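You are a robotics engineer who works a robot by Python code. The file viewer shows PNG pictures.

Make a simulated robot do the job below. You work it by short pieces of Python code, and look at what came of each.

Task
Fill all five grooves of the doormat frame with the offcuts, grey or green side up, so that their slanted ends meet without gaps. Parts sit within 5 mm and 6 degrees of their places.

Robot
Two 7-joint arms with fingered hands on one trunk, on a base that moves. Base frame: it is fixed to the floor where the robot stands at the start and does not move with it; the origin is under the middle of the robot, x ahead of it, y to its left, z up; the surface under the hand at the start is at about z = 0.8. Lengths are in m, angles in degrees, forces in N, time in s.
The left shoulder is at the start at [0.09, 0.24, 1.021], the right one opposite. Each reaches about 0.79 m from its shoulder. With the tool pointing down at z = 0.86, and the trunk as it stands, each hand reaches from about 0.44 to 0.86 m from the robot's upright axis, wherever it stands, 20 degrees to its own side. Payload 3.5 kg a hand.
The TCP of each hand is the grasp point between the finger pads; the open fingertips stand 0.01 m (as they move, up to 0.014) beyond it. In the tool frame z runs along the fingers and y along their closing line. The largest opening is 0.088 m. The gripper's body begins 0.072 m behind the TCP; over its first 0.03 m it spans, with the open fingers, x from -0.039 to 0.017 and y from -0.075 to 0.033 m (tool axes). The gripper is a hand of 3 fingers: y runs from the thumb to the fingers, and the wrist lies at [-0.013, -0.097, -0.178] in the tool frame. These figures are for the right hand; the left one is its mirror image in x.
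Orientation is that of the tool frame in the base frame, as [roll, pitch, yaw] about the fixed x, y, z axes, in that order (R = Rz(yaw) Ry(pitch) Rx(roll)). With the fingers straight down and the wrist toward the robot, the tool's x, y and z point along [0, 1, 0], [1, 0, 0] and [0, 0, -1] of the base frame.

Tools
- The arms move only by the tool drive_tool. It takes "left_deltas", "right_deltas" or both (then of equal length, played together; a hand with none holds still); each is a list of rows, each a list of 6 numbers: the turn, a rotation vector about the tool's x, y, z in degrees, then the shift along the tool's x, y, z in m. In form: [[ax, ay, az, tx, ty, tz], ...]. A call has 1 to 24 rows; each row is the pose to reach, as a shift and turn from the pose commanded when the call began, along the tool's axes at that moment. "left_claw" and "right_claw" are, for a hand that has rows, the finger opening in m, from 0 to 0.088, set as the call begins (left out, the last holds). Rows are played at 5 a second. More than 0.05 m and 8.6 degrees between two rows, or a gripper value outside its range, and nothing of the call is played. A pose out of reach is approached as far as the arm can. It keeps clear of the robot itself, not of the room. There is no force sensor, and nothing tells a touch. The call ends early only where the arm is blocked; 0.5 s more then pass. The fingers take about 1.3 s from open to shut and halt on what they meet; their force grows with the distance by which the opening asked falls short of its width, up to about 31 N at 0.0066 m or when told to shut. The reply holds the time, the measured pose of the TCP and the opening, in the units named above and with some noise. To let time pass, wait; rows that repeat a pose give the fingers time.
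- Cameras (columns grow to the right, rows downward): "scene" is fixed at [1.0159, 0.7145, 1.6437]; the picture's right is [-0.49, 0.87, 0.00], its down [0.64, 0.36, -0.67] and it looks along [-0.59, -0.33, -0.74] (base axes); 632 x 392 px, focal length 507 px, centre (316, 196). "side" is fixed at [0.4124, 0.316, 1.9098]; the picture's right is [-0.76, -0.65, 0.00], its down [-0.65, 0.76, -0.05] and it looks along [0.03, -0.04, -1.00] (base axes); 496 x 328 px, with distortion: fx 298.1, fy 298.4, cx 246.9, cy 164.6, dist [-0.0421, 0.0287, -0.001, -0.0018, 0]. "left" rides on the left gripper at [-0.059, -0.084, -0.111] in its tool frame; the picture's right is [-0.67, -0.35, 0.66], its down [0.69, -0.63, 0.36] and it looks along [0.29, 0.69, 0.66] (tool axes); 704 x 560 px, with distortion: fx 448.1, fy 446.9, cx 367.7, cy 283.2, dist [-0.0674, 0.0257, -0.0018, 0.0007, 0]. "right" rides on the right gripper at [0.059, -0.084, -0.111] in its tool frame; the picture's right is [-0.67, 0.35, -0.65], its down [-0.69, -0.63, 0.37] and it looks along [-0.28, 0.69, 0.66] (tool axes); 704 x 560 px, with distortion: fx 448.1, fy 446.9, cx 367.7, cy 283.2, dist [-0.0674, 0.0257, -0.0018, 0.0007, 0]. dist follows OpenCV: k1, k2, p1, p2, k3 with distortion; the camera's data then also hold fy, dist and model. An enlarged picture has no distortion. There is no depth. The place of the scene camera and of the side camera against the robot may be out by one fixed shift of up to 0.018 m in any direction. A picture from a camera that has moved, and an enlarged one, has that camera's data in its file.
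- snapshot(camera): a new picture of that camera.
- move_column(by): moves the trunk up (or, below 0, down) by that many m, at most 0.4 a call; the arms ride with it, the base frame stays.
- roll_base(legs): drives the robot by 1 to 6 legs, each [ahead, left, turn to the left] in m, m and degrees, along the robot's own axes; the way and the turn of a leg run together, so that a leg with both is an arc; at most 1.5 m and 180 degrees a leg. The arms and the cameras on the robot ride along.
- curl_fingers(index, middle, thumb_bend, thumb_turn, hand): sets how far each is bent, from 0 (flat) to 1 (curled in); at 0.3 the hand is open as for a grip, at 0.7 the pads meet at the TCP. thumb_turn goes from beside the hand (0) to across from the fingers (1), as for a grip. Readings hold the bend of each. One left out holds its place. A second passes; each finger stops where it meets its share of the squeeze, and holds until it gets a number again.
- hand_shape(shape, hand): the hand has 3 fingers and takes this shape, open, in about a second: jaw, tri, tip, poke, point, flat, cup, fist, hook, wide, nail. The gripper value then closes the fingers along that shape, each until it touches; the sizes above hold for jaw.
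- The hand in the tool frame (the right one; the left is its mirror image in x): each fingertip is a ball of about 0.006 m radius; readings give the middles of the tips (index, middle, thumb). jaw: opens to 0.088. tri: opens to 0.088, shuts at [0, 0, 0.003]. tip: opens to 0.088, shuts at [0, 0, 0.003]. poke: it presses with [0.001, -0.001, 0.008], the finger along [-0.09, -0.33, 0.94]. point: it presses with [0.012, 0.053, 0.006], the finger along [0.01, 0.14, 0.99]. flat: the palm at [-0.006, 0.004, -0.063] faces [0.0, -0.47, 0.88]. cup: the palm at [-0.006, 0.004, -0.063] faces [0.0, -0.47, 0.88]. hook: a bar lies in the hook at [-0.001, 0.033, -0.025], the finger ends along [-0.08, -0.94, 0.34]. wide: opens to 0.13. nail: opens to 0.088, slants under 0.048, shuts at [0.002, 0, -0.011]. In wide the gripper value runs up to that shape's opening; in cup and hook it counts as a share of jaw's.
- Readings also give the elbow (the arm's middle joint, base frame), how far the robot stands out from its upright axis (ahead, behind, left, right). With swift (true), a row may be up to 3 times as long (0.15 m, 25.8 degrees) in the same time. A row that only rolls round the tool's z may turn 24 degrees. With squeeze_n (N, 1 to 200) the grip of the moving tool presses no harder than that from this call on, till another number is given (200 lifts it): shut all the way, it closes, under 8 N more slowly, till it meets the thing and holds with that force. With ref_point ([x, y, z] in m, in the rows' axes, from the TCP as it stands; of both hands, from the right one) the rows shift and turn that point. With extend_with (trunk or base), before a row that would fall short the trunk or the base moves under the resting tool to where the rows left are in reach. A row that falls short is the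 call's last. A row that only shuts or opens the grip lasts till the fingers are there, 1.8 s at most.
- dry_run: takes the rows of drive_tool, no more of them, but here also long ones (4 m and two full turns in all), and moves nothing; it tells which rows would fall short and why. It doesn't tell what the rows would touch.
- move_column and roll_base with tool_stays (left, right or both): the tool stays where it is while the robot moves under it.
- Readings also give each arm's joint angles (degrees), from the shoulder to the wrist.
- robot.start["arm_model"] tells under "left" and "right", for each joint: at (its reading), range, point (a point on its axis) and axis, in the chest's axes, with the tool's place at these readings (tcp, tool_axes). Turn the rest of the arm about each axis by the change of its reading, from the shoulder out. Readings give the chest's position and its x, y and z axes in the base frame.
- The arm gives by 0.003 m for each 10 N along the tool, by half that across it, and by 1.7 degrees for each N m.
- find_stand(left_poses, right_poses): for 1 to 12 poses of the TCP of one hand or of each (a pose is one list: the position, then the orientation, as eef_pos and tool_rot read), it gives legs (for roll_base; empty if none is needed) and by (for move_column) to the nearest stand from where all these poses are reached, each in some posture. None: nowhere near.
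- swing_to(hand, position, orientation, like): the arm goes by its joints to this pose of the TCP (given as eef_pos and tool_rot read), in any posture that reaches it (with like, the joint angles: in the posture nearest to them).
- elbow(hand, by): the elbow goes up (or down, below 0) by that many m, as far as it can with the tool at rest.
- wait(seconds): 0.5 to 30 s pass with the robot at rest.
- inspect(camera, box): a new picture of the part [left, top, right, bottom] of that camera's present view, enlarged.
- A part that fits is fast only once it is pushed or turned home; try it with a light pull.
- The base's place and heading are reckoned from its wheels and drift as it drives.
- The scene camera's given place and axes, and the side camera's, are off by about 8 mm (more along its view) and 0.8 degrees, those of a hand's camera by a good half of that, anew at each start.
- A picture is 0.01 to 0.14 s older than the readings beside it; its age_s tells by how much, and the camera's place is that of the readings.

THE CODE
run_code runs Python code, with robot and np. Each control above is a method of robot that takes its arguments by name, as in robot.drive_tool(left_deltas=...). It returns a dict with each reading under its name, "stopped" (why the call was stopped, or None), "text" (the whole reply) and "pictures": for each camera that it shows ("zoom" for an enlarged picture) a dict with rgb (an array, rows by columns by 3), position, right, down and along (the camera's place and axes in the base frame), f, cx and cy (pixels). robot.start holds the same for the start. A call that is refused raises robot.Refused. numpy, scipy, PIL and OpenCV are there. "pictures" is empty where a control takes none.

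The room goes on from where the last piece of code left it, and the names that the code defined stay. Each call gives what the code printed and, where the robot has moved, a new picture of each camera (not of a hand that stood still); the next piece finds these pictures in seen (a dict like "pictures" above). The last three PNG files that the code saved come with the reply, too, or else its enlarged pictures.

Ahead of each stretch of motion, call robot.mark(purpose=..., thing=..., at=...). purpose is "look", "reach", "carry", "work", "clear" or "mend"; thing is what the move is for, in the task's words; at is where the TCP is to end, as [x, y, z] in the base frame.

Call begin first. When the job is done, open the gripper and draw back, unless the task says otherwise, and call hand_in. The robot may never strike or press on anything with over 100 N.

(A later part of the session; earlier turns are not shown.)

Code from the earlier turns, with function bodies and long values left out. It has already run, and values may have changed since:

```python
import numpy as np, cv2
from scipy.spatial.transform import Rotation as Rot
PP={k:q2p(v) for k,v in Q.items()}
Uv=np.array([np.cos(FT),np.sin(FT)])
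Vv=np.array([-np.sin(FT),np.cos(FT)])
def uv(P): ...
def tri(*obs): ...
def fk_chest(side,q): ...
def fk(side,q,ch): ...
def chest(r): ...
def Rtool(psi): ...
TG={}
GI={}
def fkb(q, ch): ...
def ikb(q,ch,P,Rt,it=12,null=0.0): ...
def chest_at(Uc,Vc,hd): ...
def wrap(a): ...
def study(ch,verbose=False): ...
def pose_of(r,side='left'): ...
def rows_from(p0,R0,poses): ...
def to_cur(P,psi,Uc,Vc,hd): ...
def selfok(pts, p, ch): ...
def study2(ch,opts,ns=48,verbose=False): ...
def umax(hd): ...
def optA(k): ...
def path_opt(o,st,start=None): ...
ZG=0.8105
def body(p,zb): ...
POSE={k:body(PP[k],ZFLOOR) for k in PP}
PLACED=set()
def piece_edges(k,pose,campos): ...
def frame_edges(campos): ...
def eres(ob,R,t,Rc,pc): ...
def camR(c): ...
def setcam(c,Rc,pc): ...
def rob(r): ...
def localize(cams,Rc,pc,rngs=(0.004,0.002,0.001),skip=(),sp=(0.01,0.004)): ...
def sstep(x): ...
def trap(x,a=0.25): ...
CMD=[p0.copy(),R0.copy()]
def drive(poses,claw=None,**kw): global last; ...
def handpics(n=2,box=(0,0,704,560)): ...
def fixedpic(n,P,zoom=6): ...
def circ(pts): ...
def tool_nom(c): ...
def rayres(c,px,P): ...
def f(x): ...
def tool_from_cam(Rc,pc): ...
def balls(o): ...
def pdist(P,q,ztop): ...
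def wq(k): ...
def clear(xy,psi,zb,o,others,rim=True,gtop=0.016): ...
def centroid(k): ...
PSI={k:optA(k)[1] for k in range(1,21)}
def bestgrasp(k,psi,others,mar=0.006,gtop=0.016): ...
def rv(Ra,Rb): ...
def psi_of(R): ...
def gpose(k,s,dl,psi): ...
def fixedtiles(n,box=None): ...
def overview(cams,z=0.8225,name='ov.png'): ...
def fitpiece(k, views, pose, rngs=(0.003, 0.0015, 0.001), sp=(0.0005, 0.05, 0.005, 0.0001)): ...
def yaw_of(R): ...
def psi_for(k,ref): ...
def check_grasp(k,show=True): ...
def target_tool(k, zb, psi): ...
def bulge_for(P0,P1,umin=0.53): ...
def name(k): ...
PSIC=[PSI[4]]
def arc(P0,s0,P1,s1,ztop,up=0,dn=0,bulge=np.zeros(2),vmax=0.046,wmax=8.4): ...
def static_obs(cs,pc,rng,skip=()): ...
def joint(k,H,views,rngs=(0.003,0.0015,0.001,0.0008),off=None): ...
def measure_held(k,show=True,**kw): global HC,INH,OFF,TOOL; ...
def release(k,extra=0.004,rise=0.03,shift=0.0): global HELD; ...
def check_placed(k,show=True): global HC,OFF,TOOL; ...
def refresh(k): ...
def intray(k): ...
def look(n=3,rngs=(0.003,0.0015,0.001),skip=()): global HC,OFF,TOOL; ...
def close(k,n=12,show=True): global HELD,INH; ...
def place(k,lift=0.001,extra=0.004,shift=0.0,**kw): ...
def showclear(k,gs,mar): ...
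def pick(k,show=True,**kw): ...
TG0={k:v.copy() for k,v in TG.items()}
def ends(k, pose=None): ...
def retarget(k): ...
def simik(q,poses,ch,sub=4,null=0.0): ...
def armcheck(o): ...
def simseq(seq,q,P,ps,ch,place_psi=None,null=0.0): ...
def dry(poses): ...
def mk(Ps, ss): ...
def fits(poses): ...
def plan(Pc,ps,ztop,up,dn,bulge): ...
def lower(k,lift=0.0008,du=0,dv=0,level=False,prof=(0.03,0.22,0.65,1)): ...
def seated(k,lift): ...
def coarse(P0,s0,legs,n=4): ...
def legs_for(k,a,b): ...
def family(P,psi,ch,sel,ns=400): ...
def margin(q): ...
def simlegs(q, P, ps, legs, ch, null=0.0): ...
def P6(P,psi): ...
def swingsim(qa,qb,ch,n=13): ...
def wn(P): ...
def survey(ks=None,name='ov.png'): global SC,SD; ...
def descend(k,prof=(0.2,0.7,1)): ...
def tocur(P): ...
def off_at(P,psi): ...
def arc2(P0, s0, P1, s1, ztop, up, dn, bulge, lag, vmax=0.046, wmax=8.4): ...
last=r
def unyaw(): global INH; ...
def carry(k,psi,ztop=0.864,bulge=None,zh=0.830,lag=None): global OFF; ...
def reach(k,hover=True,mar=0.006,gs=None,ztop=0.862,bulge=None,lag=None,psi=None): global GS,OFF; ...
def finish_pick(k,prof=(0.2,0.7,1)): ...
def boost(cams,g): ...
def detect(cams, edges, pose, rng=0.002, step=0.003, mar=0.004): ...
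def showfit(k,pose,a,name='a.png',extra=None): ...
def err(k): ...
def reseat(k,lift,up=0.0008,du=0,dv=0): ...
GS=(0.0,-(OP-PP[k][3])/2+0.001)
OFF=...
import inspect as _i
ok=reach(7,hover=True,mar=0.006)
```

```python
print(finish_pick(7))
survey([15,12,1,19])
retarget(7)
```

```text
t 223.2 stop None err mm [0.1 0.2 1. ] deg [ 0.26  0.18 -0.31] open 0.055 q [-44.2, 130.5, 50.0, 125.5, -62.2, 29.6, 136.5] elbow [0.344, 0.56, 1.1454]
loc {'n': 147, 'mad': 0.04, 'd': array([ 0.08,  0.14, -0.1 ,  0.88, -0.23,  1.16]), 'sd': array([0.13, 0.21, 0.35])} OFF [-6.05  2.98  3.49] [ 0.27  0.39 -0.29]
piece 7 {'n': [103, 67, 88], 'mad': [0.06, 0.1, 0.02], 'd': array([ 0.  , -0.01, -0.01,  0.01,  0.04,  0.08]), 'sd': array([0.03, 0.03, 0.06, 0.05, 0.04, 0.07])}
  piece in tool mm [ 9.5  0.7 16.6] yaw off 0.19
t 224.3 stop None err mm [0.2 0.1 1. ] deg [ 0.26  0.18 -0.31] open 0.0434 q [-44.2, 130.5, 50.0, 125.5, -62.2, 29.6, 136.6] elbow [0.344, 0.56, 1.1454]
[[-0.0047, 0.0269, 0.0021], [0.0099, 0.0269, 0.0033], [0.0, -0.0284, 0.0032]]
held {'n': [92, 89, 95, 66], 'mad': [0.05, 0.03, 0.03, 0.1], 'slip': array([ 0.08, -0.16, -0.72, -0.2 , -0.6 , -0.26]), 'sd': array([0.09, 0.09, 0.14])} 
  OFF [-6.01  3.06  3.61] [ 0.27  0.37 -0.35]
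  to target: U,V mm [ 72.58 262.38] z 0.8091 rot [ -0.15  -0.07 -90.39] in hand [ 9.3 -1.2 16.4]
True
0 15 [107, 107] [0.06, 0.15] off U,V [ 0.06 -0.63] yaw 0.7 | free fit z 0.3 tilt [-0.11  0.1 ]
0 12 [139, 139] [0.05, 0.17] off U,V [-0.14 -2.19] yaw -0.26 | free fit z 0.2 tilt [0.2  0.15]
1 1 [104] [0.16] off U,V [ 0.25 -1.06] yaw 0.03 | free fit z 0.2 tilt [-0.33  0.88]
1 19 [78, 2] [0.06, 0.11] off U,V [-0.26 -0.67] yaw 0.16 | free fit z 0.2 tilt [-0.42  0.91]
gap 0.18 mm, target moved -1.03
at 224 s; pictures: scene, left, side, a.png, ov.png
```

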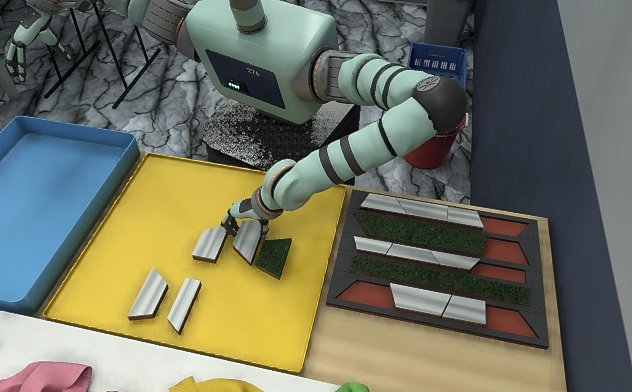

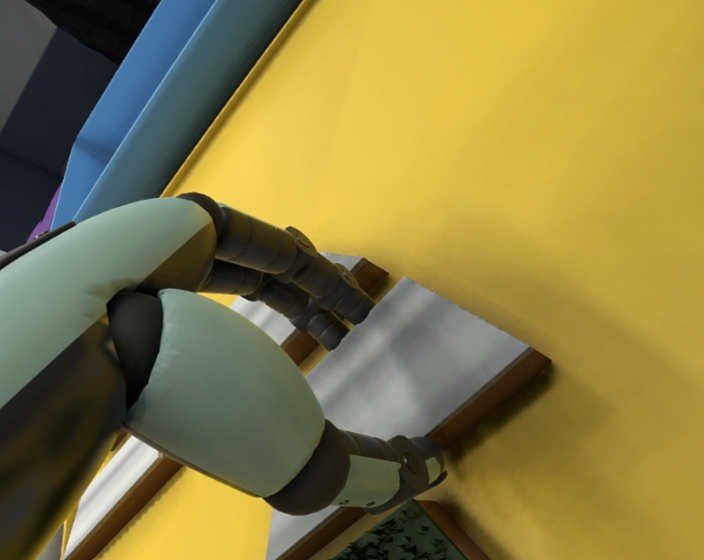

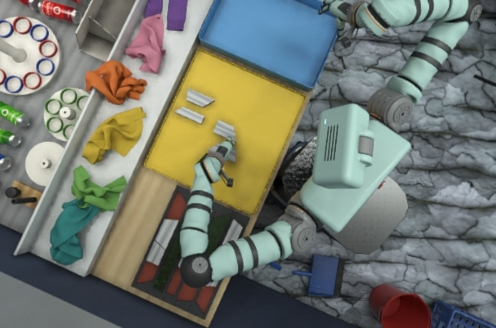

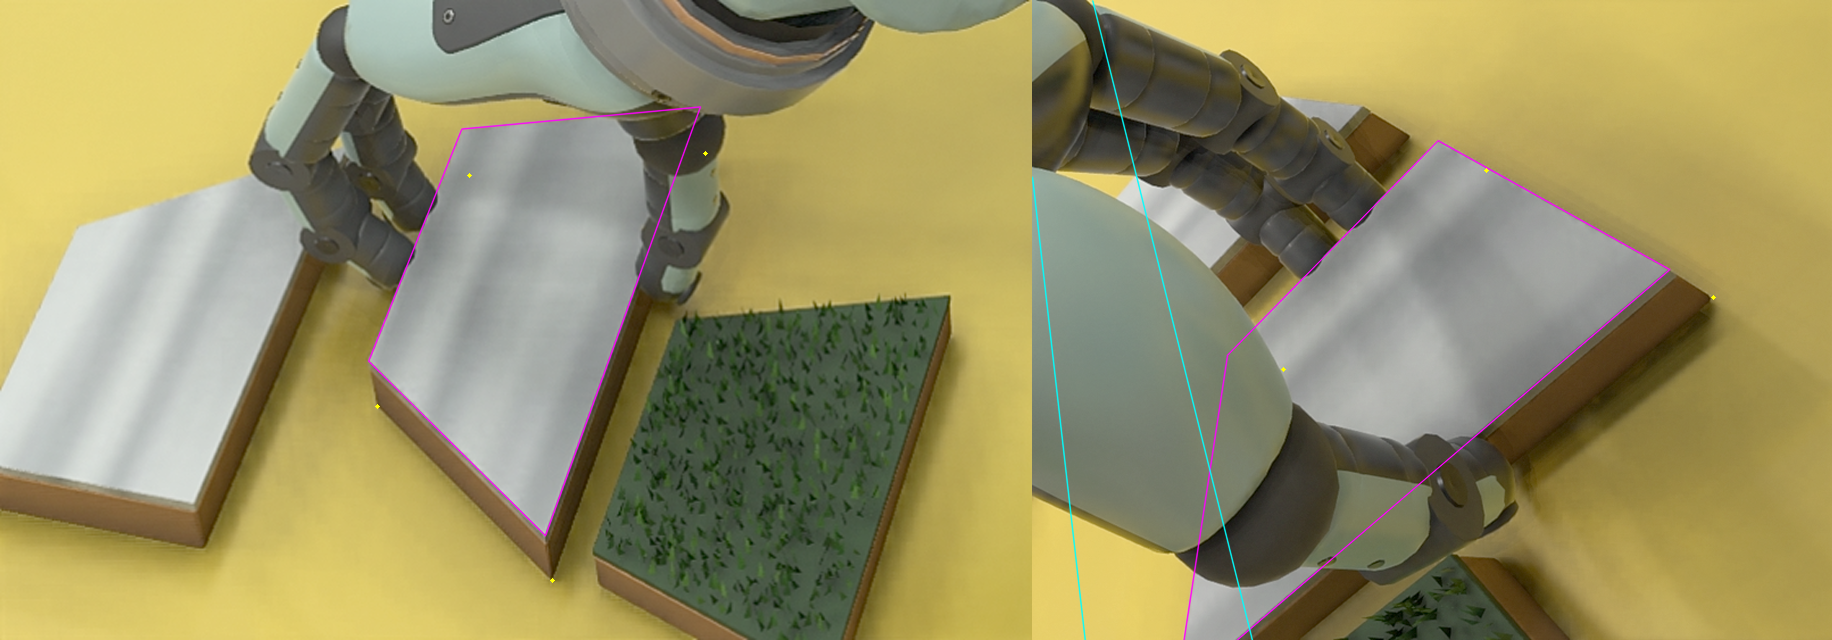

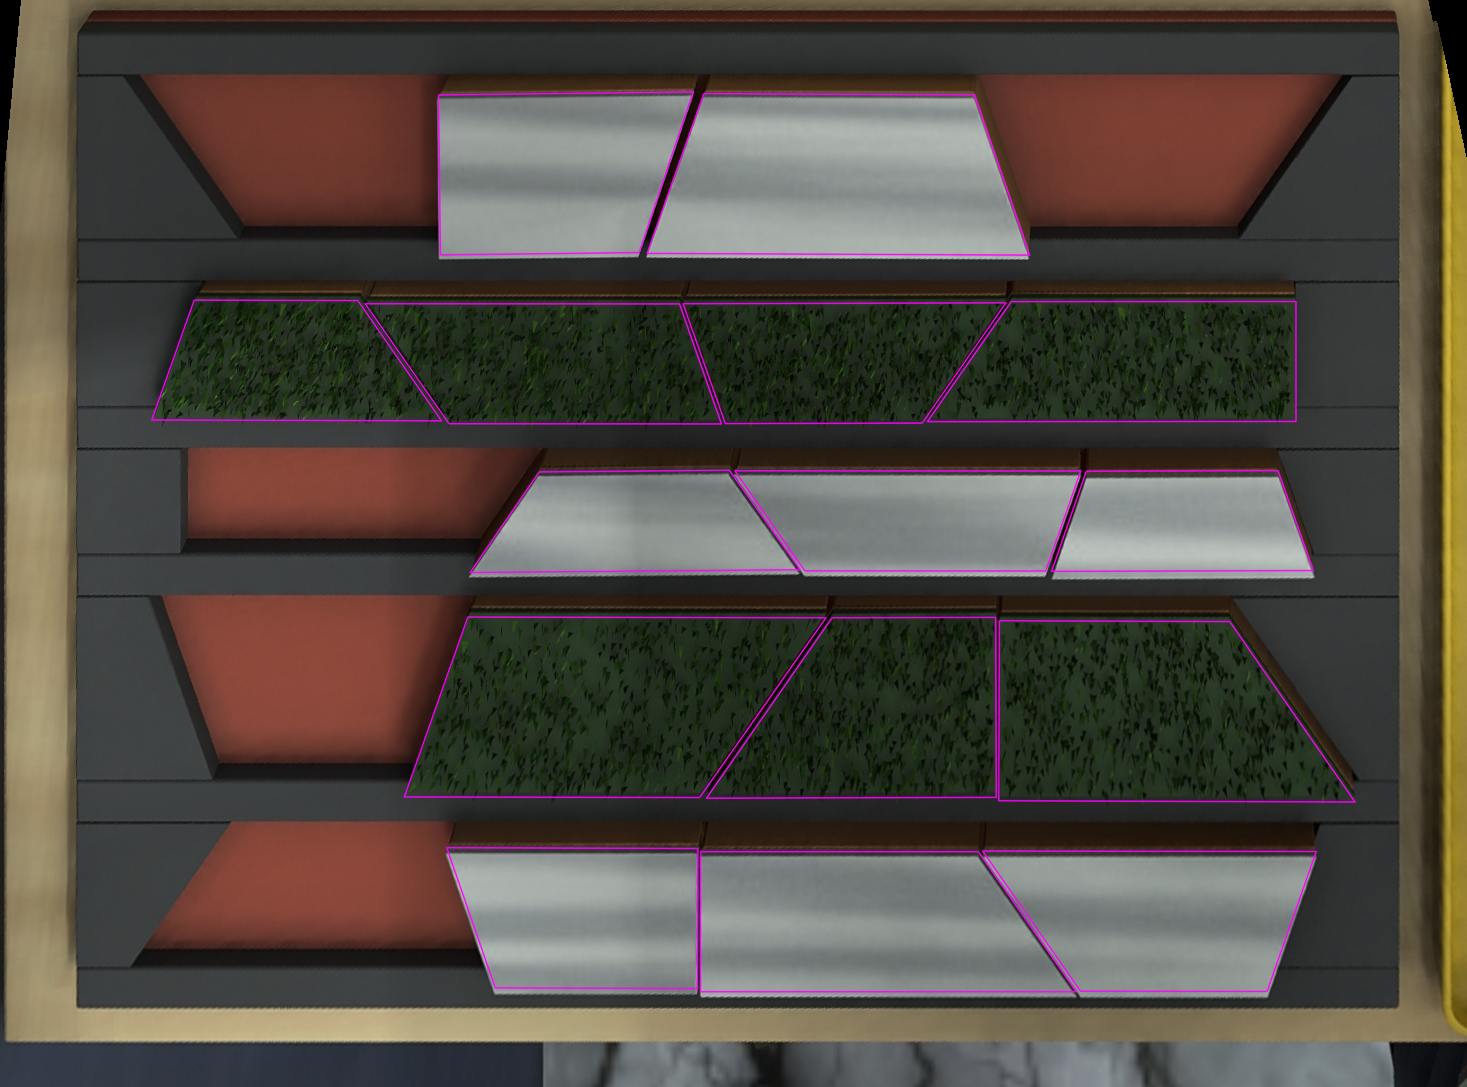

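```python
TG[7][:2]=TG0[7][:2]-0.004*Vv
ok=carry(7,-163,zh=0.8215);TG[7][:2]=TG0[7][:2]
if ok: measure_held(7)
```

```text
17 {} every row is in reach {'err': np.float64(0.0), 'elbow_over_table': 1.129, 'maxV': 0.466, 'q': [-52, 133, 42, 77, -85, 121, -25], 'elz': 1.129}
t 228.2 stop None err mm [0.3 1.7 0.1] deg [ 0.03 -0.1   0.  ] open 0.0414 q [-49.4, 132.6, 38.8, 78.0, -84.1, 120.3, -24.3] elbow [0.352, 0.5587, 1.131]
held {'n': [423, 55, 20, 74], 'mad': [0.08, 0.02, 0.03, 0.09], 'slip': array([ 0.22, -0.94, -0.15, -0.01, -1.04,  0.41]), 'sd': array([0.11, 0.15, 0.19])} 
  OFF [-4.95  0.45  3.38] [ 0.18 -0.19 -0.01]
  to target: U,V mm [-1.31  3.54] z 0.8215 rot [-0.92 -0.1  -0.13] in hand [ 9.3 -1.5 16.8]
at 228 s; pictures: scene, left, side, a.png
```

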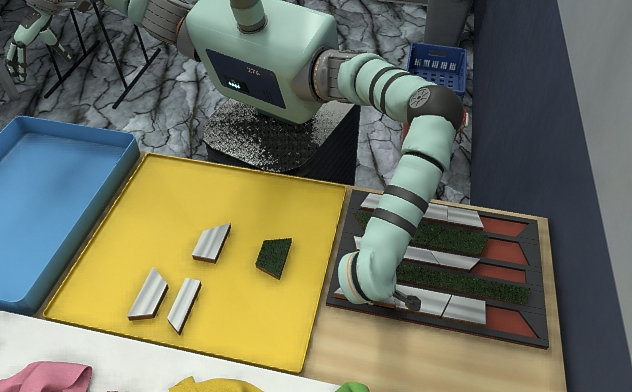

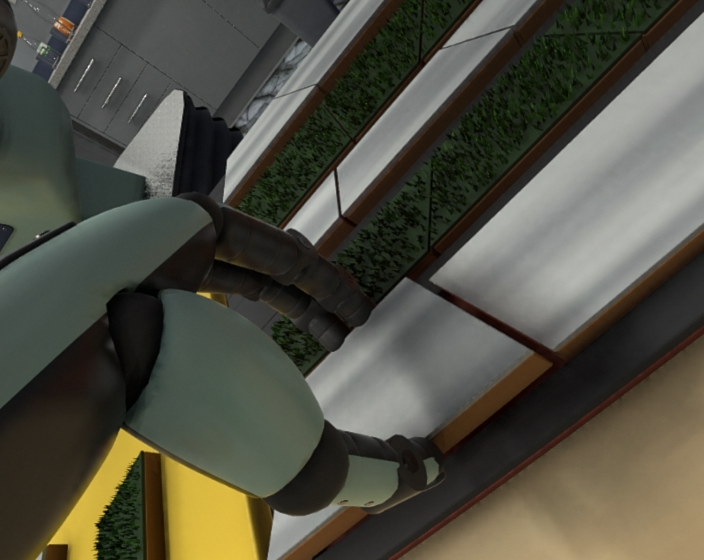

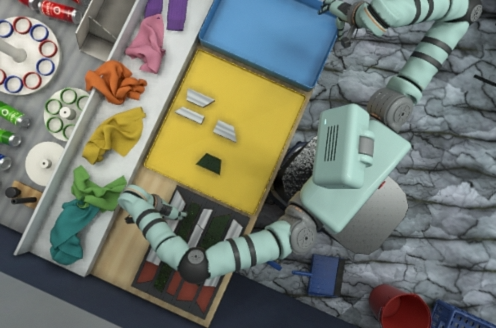

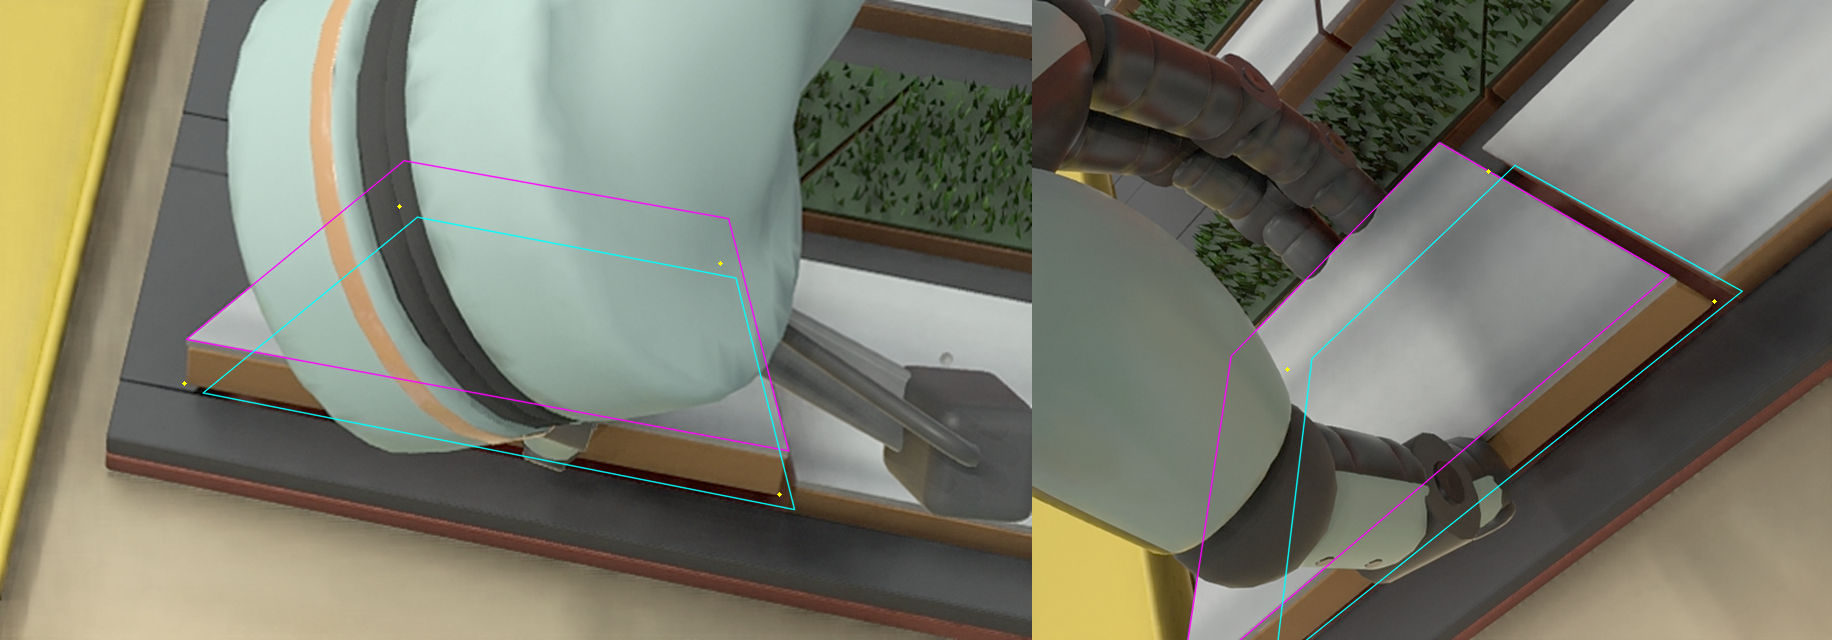

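```python
R,t=POSE[7];Rt=Rot.from_euler('z',TG[7][2]).as_matrix();d=rv(Rt,R)
dR=Rot.from_rotvec(np.radians([0,0,d[2]])).as_matrix()
tgt=np.r_[TG[7][:2]+0.0002*Uv+0.0003*Vv,0.8187];Pc=tgt-dR@(t-TOOL[0])-OFF;P0=CMD[0].copy()
robot.mark(purpose='carry',thing=name(7),at=list(map(float,Pc)))
drive([(P0+(Pc-P0)*b,dR@CMD[1]) for b in (0.4,0.8,1)]);PSIC[0]+=d[2]
measure_held(7)
a=fixedpic('scene',POSE[12][1]);b=fixedpic('side',POSE[12][1])
pose,info=fitpiece(12,[[a],[b]],POSE[12]);print(info,uv(pose[1]-np.r_[TG0[12][:2],0])*1e3)
```

```text
t 229.0 stop None err mm [0.5 1.6 0.9] deg [ 0.06 -0.19 -0.16] open 0.0414 q [-49.5, 132.4, 38.5, 78.1, -84.3, 120.1, -24.8] elbow [0.3521, 0.5656, 1.1331]
held {'n': [416, 61, 16, 68], 'mad': [0.1, 0.03, 0.08, 0.09], 'slip': array([-0.02,  0.6 ,  0.27,  0.36,  0.05,  0.01]), 'sd': array([0.12, 0.16, 0.18])} 
  OFF [-4.97  0.18  3.94] [ 0.18 -0.05 -0.13]
  to target: U,V mm [0.01 0.3 ] z 0.8192 rot [-0.34 -0.09  0.39] in hand [ 9.6 -1.5 16.8]
{'n': [97, 22], 'mad': [0.01, 0.01], 'd': array([ 0.  ,  0.  , -0.3 , -0.31,  0.22, -0.03]), 'sd': array([0.03, 0.03, 0.08, 0.06, 0.08, 0.08])} [-0.3774 -1.8902]
at 229 s; pictures: scene, side, a.png
```

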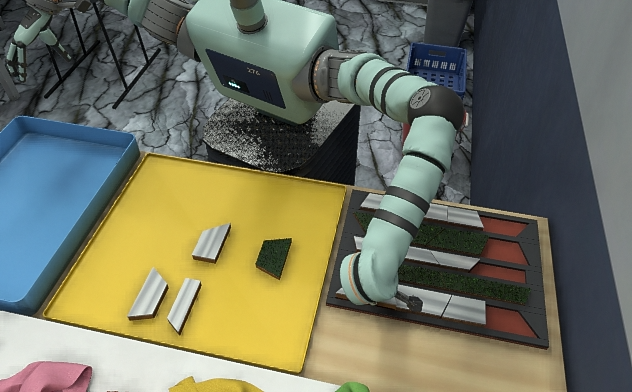

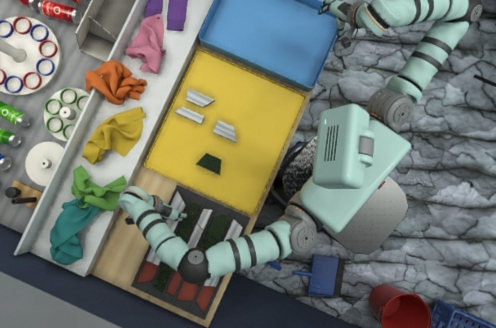

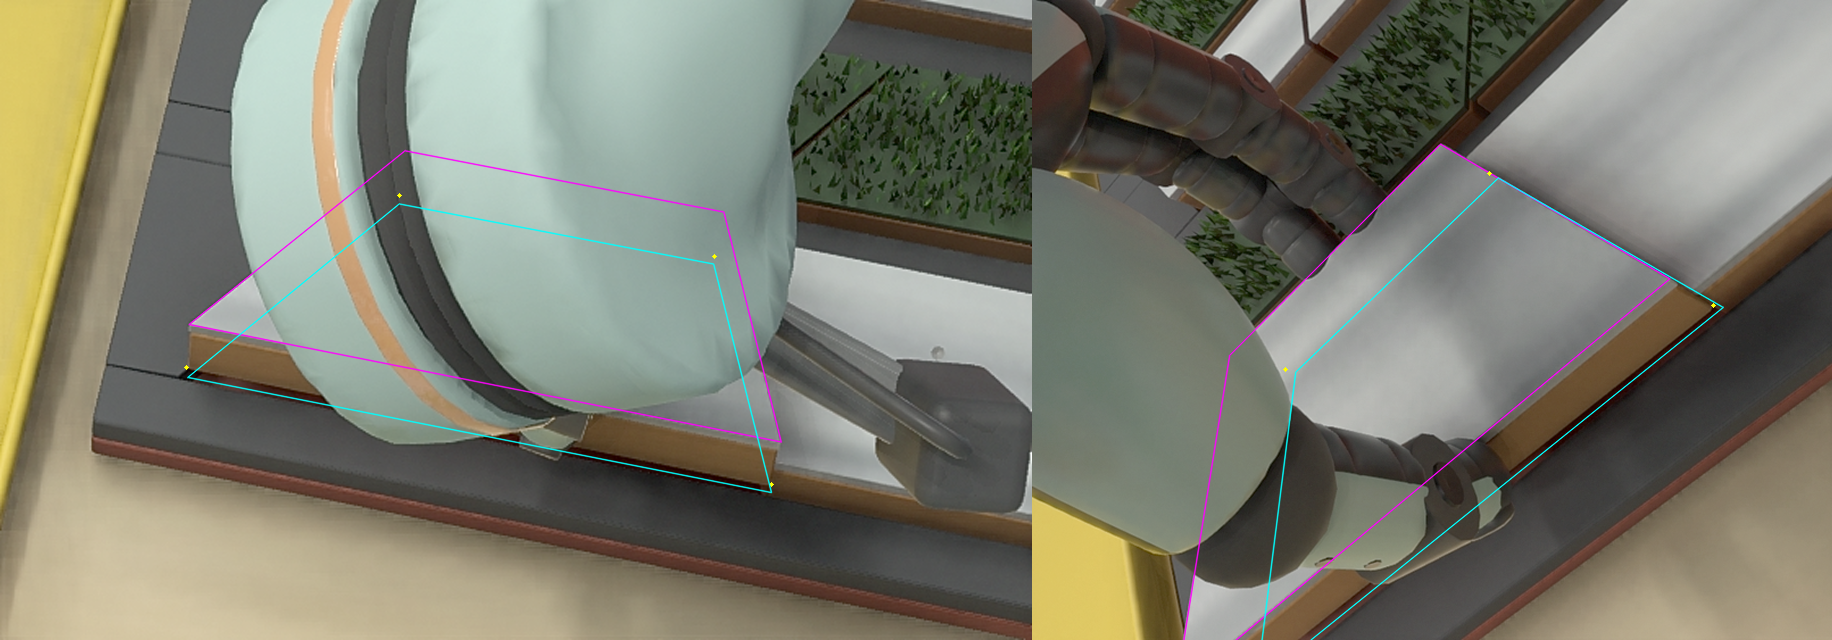

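```python
POSE[12]=pose
lower(7,0.0032,du=0.0001,dv=0.0006,prof=(0.1,0.55,1));measure_held(7);print(seated(7,0.0032))
a=fixedpic('scene',POSE[12][1]);b=fixedpic('side',POSE[12][1])
pose,info=fitpiece(12,[[a],[b]],POSE[12]);print(info,uv(pose[1]-np.r_[TG0[12][:2],0])*1e3)
```

```text
t 230.1 stop None err mm [1.3 2.1 0.4] deg [-0.07 -0.13 -0.05] open 0.0414 q [-50.8, 132.7, 38.6, 77.6, -83.2, 118.9, -24.3] elbow [0.3546, 0.5618, 1.1301]
held {'n': [382, 54, 18, 67], 'mad': [0.09, 0.02, 0.06, 0.07], 'slip': array([-0.03, -0.51,  0.21, -0.02,  0.08,  0.1 ]), 'sd': array([0.12, 0.16, 0.21])} 
  OFF [-4.78  0.46  3.37] [ 0.1  -0.01 -0.04]
  to target: U,V mm [-0.28 -0.82] z 0.813 rot [-0.73 -0.31  0.13] in hand [ 9.6 -1.4 16.9]
True
{'n': [95, 21], 'mad': [0.01, 0.04], 'd': array([ 0.  ,  0.  ,  0.18, -0.51,  1.06, -0.02]), 'sd': array([0.03, 0.03, 0.08, 0.06, 0.08, 0.08])} [-0.5541 -0.7249]
at 230 s; pictures: scene, left, side, a.png
```

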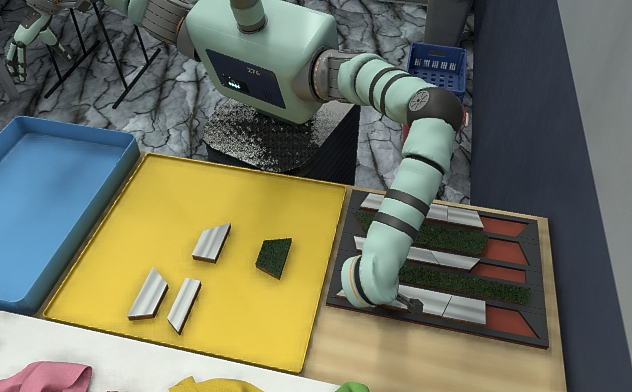

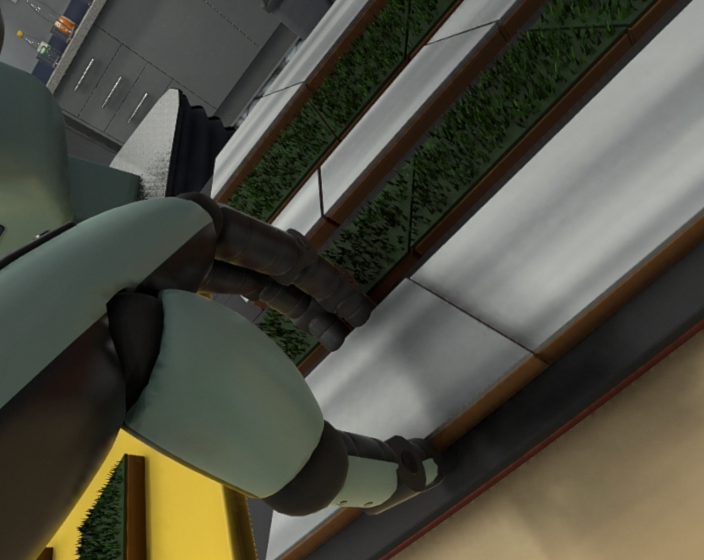

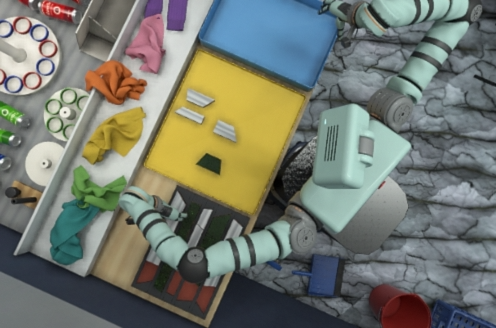

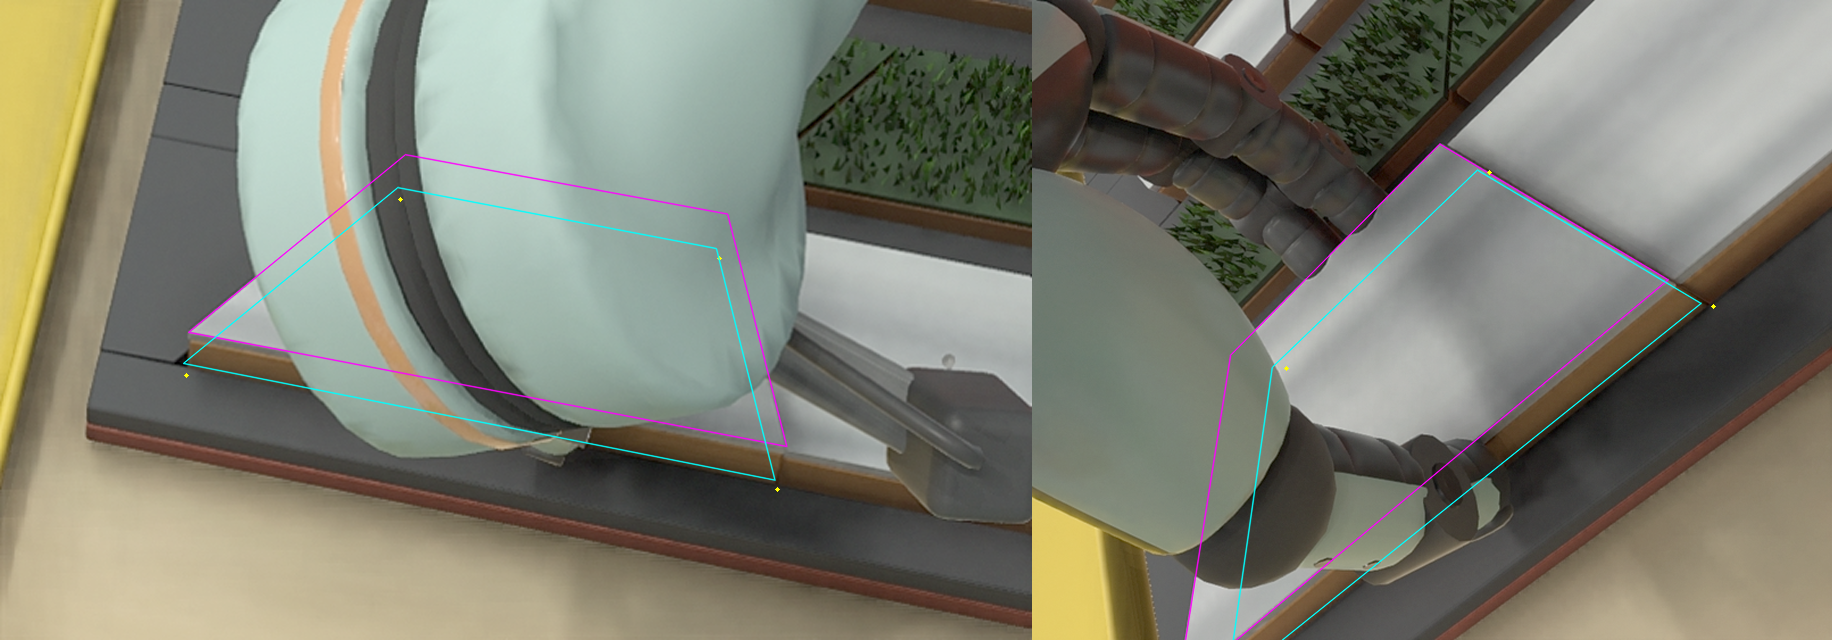

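```python
POSE[12]=pose
release(7,0.003);check_placed(7)
print(refresh(17),bestgrasp(17,PSI[17],intray(17),0.006),centroid(17))
```

```text
t 231.9 stop None err mm [2.1 1.6 1.3] deg [-0.04 -0.22 -0.05] open 0.0525 q [-44.5, 131.6, 36.2, 78.0, -86.7, 125.1, -27.1] elbow [0.3468, 0.5628, 1.1442]
placed 7 [62, 75] [0.01, 0.08] off U,V mm [0.38 0.88] z-floor 0.01 rot [ 0.09 -0.43 -0.21] sd [0.27 0.57 0.12 0.19 0.14 0.24]
   flat fit [0.22 0.88] -0.19
tray 17 [121, 121] [0.06, 0.11] [0.01 0.01 0.04] ok
True (np.float64(0.0005000000000000143), 0, (np.float64(0.003504373632548046), np.float64(0.03))) [-0.0002 -0.0005]
at 232 s; pictures: scene, left, side, p.png
```

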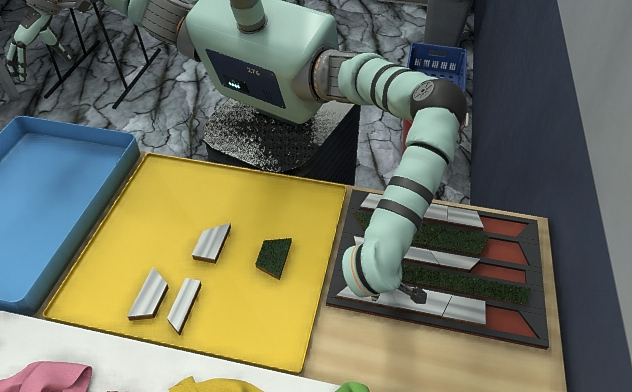

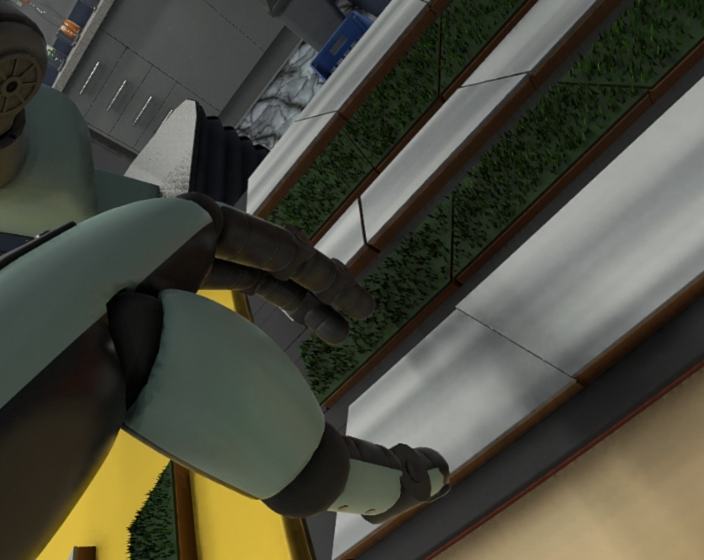

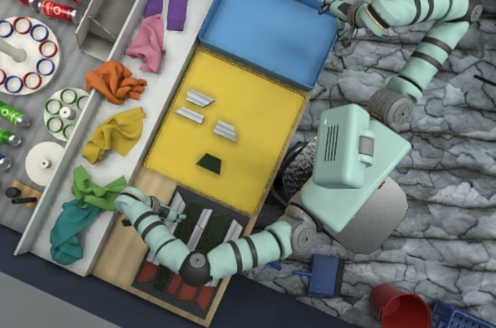

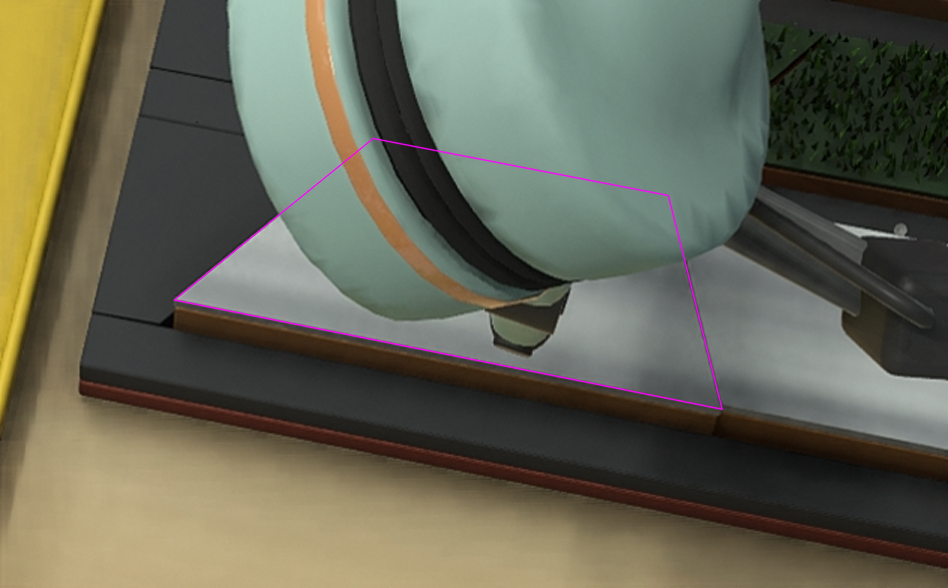

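```python
def placeclear(k,s=0.0,lift=0.003):
    Rt=Rot.from_euler('z',TG[k][2]).as_matrix();xy=TG[k][:2]+(Rt@np.array([s,0,0]))[:2];oth=[j for j in PLACED if GI[j]!=GI[k]]
    return [np.round(np.array(clear(xy,-163,ZG+lift+0.013,PP[k][3]+e,oth,rim=False))*1e3,1).tolist() for e in(-0.004,0.003)]
for k in (17,11,3,18,13,7,1): print(k,round(np.degrees(TG[k][2])),[placeclear(k,0,l) for l in (0.001,0.002,0.003,0.004)])
print(pick(17))
```

```text
17 107 [[[19.1, -0.4], [18.7, -2.5]], [[19.4, 0.4], [19.0, -1.9]], [[19.7, 0.9], [19.3, -1.2]], [[20.0, 1.4], [19.7, -0.4]]]
11 -73 [[[-3.0, -0.9], [-3.4, -3.3]], [[-2.3, -0.5], [-3.0, -2.6]], [[-1.5, 0.0], [-2.4, -1.8]], [[-0.6, 0.6], [-1.7, -1.0]]]
3 107 [[[27.0, 30.0], [27.1, 30.0]], [[27.3, 30.0], [27.2, 30.0]], [[27.5, 30.0], [27.4, 30.0]], [[27.8, 30.0], [27.6, 30.0]]]
18 -73 [[[30.0, 19.4], [30.0, 18.7]], [[30.0, 19.5], [30.0, 18.8]], [[30.0, 19.6], [30.0, 19.0]], [[30.0, 19.8], [30.0, 19.2]]]
13 107 [[[-0.9, 30.0], [-2.3, 30.0]], [[-0.1, 30.0], [-1.9, 30.0]], [[0.7, 30.0], [-1.3, 30.0]], [[1.5, 30.0], [-0.6, 30.0]]]
7 107 [[[-0.6, 30.0], [-1.9, 30.0]], [[0.1, 30.0], [-1.6, 30.0]], [[0.9, 30.0], [-1.0, 30.0]], [[1.7, 30.0], [-0.3, 30.0]]]
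1 -73 [[[-1.8, 0.2], [-2.9, -2.3]], [[-1.2, 0.6], [-2.0, -1.7]], [[-0.4, 1.0], [-1.5, -1.0]], [[0.4, 1.6], [-0.9, -0.4]]]
tray 17 [121, 121] [0.06, 0.09] [ 0.   -0.    0.01] ok
grasp s 0.5 dl 0.0 clear 3.5 30.0
14 {} left hand would fall short: row 10, 11, 12, 13, 14 (row 10: joint 1, 2 at its end (1 is at the shoulder); short by 0.022 m and 5.0 degrees; another posture of the arm reaches the last pose; with extend_with the robot looks for a place from which the rows are in reach) {'err': np.float64(81.8), 'elbow_over_table': 1.105, 'maxV': 0.428, 'q': [-66, 147, 75, 71, -50, 57, 105], 'elz': 1.105}
False
at 232 s; pictures: scene, side, 1720_zoom.png, 1721_zoom.png
```

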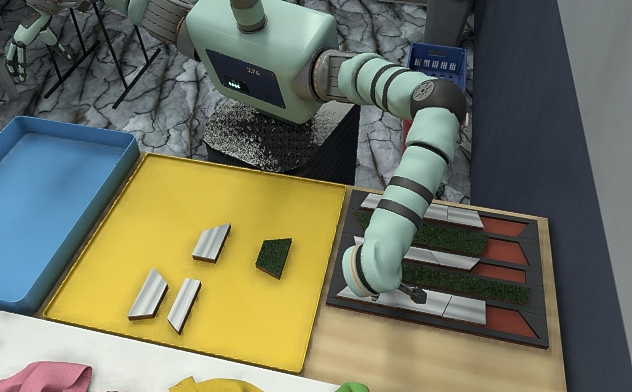

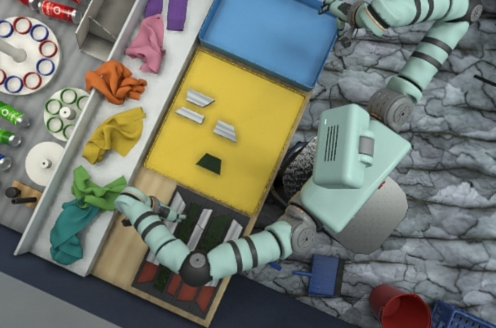

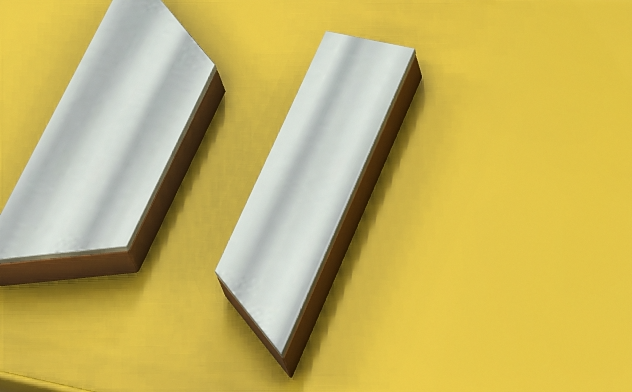

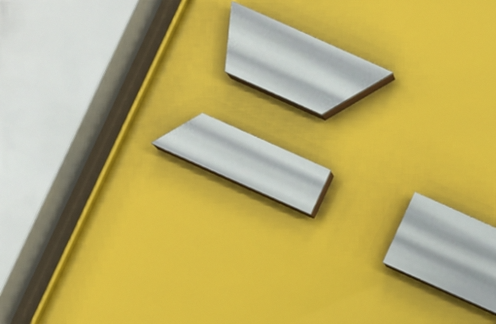

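```python
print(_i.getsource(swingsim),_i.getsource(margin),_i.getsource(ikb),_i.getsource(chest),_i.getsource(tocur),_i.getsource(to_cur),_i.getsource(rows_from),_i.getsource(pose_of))
print(robot.start['arm_model']['left'])
print({k:v for k,v in last.items() if k not in('pictures','text')})
ch=chest(last)
def showfam(P,psi,label):
    q,pts=family(P,psi,ch,lambda q:np.ones(len(q),bool),600)
    print(label,len(q))
    for sb in (0,1):
      for wb in (0,1):
        m=((q[:,2]>0)==sb)&((q[:,5]>0)==wb)
        if m.any():
            qq,pp=q[m],pts[m];idx=np.unique(np.linspace(0,len(qq)-1,4).astype(int))
            for i in idx: print('   q3>0',sb,'q6>0',wb,np.round(qq[i]).astype(int).tolist(),'elbow UVz',np.round(np.r_[uv(pp[i,3]),pp[i,3,2]],3))
for k in (17,18):
    G_=gpose(k,0,0,PSI[k]);showfam(G_-off_at(G_,PSI[k]),PSI[k],'pick %d'%k)
```

```text
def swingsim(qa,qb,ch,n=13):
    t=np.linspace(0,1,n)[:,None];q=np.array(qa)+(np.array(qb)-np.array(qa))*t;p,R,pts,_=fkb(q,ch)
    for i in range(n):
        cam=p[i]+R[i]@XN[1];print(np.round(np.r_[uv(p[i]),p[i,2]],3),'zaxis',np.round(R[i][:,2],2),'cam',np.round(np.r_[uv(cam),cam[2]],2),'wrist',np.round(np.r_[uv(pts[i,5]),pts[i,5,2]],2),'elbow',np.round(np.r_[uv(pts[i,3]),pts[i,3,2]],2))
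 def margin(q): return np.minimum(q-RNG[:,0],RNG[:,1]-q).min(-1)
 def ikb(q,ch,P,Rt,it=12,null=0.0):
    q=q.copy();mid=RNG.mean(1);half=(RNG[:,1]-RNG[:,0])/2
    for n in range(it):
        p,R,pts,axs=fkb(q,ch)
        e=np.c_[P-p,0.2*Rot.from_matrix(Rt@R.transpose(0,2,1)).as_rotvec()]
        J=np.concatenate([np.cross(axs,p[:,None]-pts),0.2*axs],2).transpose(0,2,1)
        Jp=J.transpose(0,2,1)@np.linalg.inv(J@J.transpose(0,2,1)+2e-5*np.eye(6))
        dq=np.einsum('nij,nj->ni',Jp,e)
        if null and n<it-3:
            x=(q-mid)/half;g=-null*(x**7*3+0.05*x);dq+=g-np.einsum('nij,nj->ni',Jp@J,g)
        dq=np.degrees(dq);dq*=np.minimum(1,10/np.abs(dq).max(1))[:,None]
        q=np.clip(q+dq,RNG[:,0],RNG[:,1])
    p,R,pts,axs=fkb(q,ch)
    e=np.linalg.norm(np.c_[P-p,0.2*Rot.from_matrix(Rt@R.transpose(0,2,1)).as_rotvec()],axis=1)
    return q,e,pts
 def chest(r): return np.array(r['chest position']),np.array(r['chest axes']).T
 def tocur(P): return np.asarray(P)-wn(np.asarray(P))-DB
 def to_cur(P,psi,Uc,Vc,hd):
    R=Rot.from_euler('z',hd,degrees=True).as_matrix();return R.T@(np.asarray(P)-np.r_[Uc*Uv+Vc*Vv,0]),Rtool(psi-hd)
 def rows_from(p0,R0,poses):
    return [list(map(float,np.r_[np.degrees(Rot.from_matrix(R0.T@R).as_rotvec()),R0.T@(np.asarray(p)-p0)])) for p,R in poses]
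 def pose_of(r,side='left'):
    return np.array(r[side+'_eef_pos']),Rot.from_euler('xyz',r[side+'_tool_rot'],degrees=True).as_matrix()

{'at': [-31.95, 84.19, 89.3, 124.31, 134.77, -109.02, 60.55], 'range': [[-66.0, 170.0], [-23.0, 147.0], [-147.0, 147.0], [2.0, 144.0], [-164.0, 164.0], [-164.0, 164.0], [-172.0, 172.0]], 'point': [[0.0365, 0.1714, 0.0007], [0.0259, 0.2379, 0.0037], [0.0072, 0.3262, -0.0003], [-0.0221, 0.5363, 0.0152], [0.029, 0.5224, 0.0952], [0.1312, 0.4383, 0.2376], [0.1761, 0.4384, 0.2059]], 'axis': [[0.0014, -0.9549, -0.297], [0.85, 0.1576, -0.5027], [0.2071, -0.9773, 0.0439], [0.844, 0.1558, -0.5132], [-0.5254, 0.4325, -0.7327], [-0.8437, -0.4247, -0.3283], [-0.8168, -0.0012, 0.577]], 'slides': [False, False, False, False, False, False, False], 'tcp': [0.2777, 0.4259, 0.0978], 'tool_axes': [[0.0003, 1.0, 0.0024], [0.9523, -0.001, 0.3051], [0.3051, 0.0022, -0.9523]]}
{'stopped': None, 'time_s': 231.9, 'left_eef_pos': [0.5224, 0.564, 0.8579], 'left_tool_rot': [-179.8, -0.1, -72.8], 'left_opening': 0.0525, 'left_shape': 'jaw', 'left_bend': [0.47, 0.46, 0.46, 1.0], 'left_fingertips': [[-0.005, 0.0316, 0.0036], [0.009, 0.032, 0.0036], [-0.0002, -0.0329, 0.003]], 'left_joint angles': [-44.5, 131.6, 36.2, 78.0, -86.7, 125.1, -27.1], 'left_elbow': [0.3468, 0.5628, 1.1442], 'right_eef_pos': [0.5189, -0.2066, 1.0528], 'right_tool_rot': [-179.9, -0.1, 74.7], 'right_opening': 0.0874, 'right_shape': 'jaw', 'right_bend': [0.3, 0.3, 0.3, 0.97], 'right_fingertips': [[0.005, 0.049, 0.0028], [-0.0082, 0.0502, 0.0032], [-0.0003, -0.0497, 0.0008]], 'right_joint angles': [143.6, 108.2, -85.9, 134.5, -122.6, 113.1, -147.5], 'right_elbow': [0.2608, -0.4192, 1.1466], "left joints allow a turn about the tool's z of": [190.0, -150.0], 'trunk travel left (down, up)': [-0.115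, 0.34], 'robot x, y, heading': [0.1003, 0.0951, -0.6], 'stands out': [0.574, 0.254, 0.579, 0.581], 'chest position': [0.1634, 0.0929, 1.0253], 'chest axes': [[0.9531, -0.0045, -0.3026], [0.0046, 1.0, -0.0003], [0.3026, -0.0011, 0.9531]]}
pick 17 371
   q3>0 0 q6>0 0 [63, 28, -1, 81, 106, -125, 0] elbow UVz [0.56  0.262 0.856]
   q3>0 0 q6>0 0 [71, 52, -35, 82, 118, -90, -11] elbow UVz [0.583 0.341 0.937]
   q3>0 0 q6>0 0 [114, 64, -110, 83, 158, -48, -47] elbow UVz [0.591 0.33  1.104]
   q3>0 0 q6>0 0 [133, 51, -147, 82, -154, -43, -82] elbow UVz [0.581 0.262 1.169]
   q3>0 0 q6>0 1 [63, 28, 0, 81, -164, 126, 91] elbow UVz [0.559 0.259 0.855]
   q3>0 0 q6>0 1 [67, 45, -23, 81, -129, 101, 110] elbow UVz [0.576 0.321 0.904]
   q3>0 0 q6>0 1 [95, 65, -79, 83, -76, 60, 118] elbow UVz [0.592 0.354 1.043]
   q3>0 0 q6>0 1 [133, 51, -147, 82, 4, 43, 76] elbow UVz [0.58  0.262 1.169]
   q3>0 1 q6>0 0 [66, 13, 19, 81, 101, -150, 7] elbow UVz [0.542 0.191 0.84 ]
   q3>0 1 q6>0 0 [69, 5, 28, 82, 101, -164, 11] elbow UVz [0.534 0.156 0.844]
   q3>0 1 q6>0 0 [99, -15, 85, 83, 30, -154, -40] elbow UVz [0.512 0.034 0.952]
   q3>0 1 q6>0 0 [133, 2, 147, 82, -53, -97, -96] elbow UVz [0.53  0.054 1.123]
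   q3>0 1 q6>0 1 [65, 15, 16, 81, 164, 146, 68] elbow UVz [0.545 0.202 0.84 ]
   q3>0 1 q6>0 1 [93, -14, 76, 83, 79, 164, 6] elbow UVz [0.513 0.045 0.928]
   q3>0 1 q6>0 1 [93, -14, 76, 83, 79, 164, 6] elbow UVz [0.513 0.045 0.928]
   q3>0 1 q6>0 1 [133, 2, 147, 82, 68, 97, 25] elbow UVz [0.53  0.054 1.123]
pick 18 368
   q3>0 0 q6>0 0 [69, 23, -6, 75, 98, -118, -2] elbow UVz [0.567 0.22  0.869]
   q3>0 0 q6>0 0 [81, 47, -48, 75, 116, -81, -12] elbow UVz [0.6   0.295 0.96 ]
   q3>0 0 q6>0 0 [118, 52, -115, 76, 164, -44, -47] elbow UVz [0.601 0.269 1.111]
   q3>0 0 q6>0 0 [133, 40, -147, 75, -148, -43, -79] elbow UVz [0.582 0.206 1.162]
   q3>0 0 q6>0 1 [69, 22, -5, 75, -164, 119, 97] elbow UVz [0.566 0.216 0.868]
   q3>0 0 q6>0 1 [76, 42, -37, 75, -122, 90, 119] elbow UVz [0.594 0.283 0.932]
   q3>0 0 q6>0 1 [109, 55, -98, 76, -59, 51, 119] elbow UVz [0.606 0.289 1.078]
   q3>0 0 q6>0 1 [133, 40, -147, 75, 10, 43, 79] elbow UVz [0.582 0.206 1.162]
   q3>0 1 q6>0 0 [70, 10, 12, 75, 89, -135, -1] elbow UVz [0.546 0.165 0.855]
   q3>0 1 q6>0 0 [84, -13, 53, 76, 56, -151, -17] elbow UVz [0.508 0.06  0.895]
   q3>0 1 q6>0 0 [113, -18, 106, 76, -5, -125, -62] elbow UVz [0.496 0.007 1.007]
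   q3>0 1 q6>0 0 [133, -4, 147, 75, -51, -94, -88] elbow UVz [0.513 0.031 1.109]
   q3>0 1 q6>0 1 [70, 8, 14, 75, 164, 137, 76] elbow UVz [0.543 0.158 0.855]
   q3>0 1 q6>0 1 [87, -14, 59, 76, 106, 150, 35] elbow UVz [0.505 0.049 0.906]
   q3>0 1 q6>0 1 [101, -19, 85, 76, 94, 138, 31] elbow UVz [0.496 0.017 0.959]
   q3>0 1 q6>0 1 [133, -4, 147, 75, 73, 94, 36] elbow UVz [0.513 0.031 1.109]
at 232 s; pictures: none, as the robot has not moved
```

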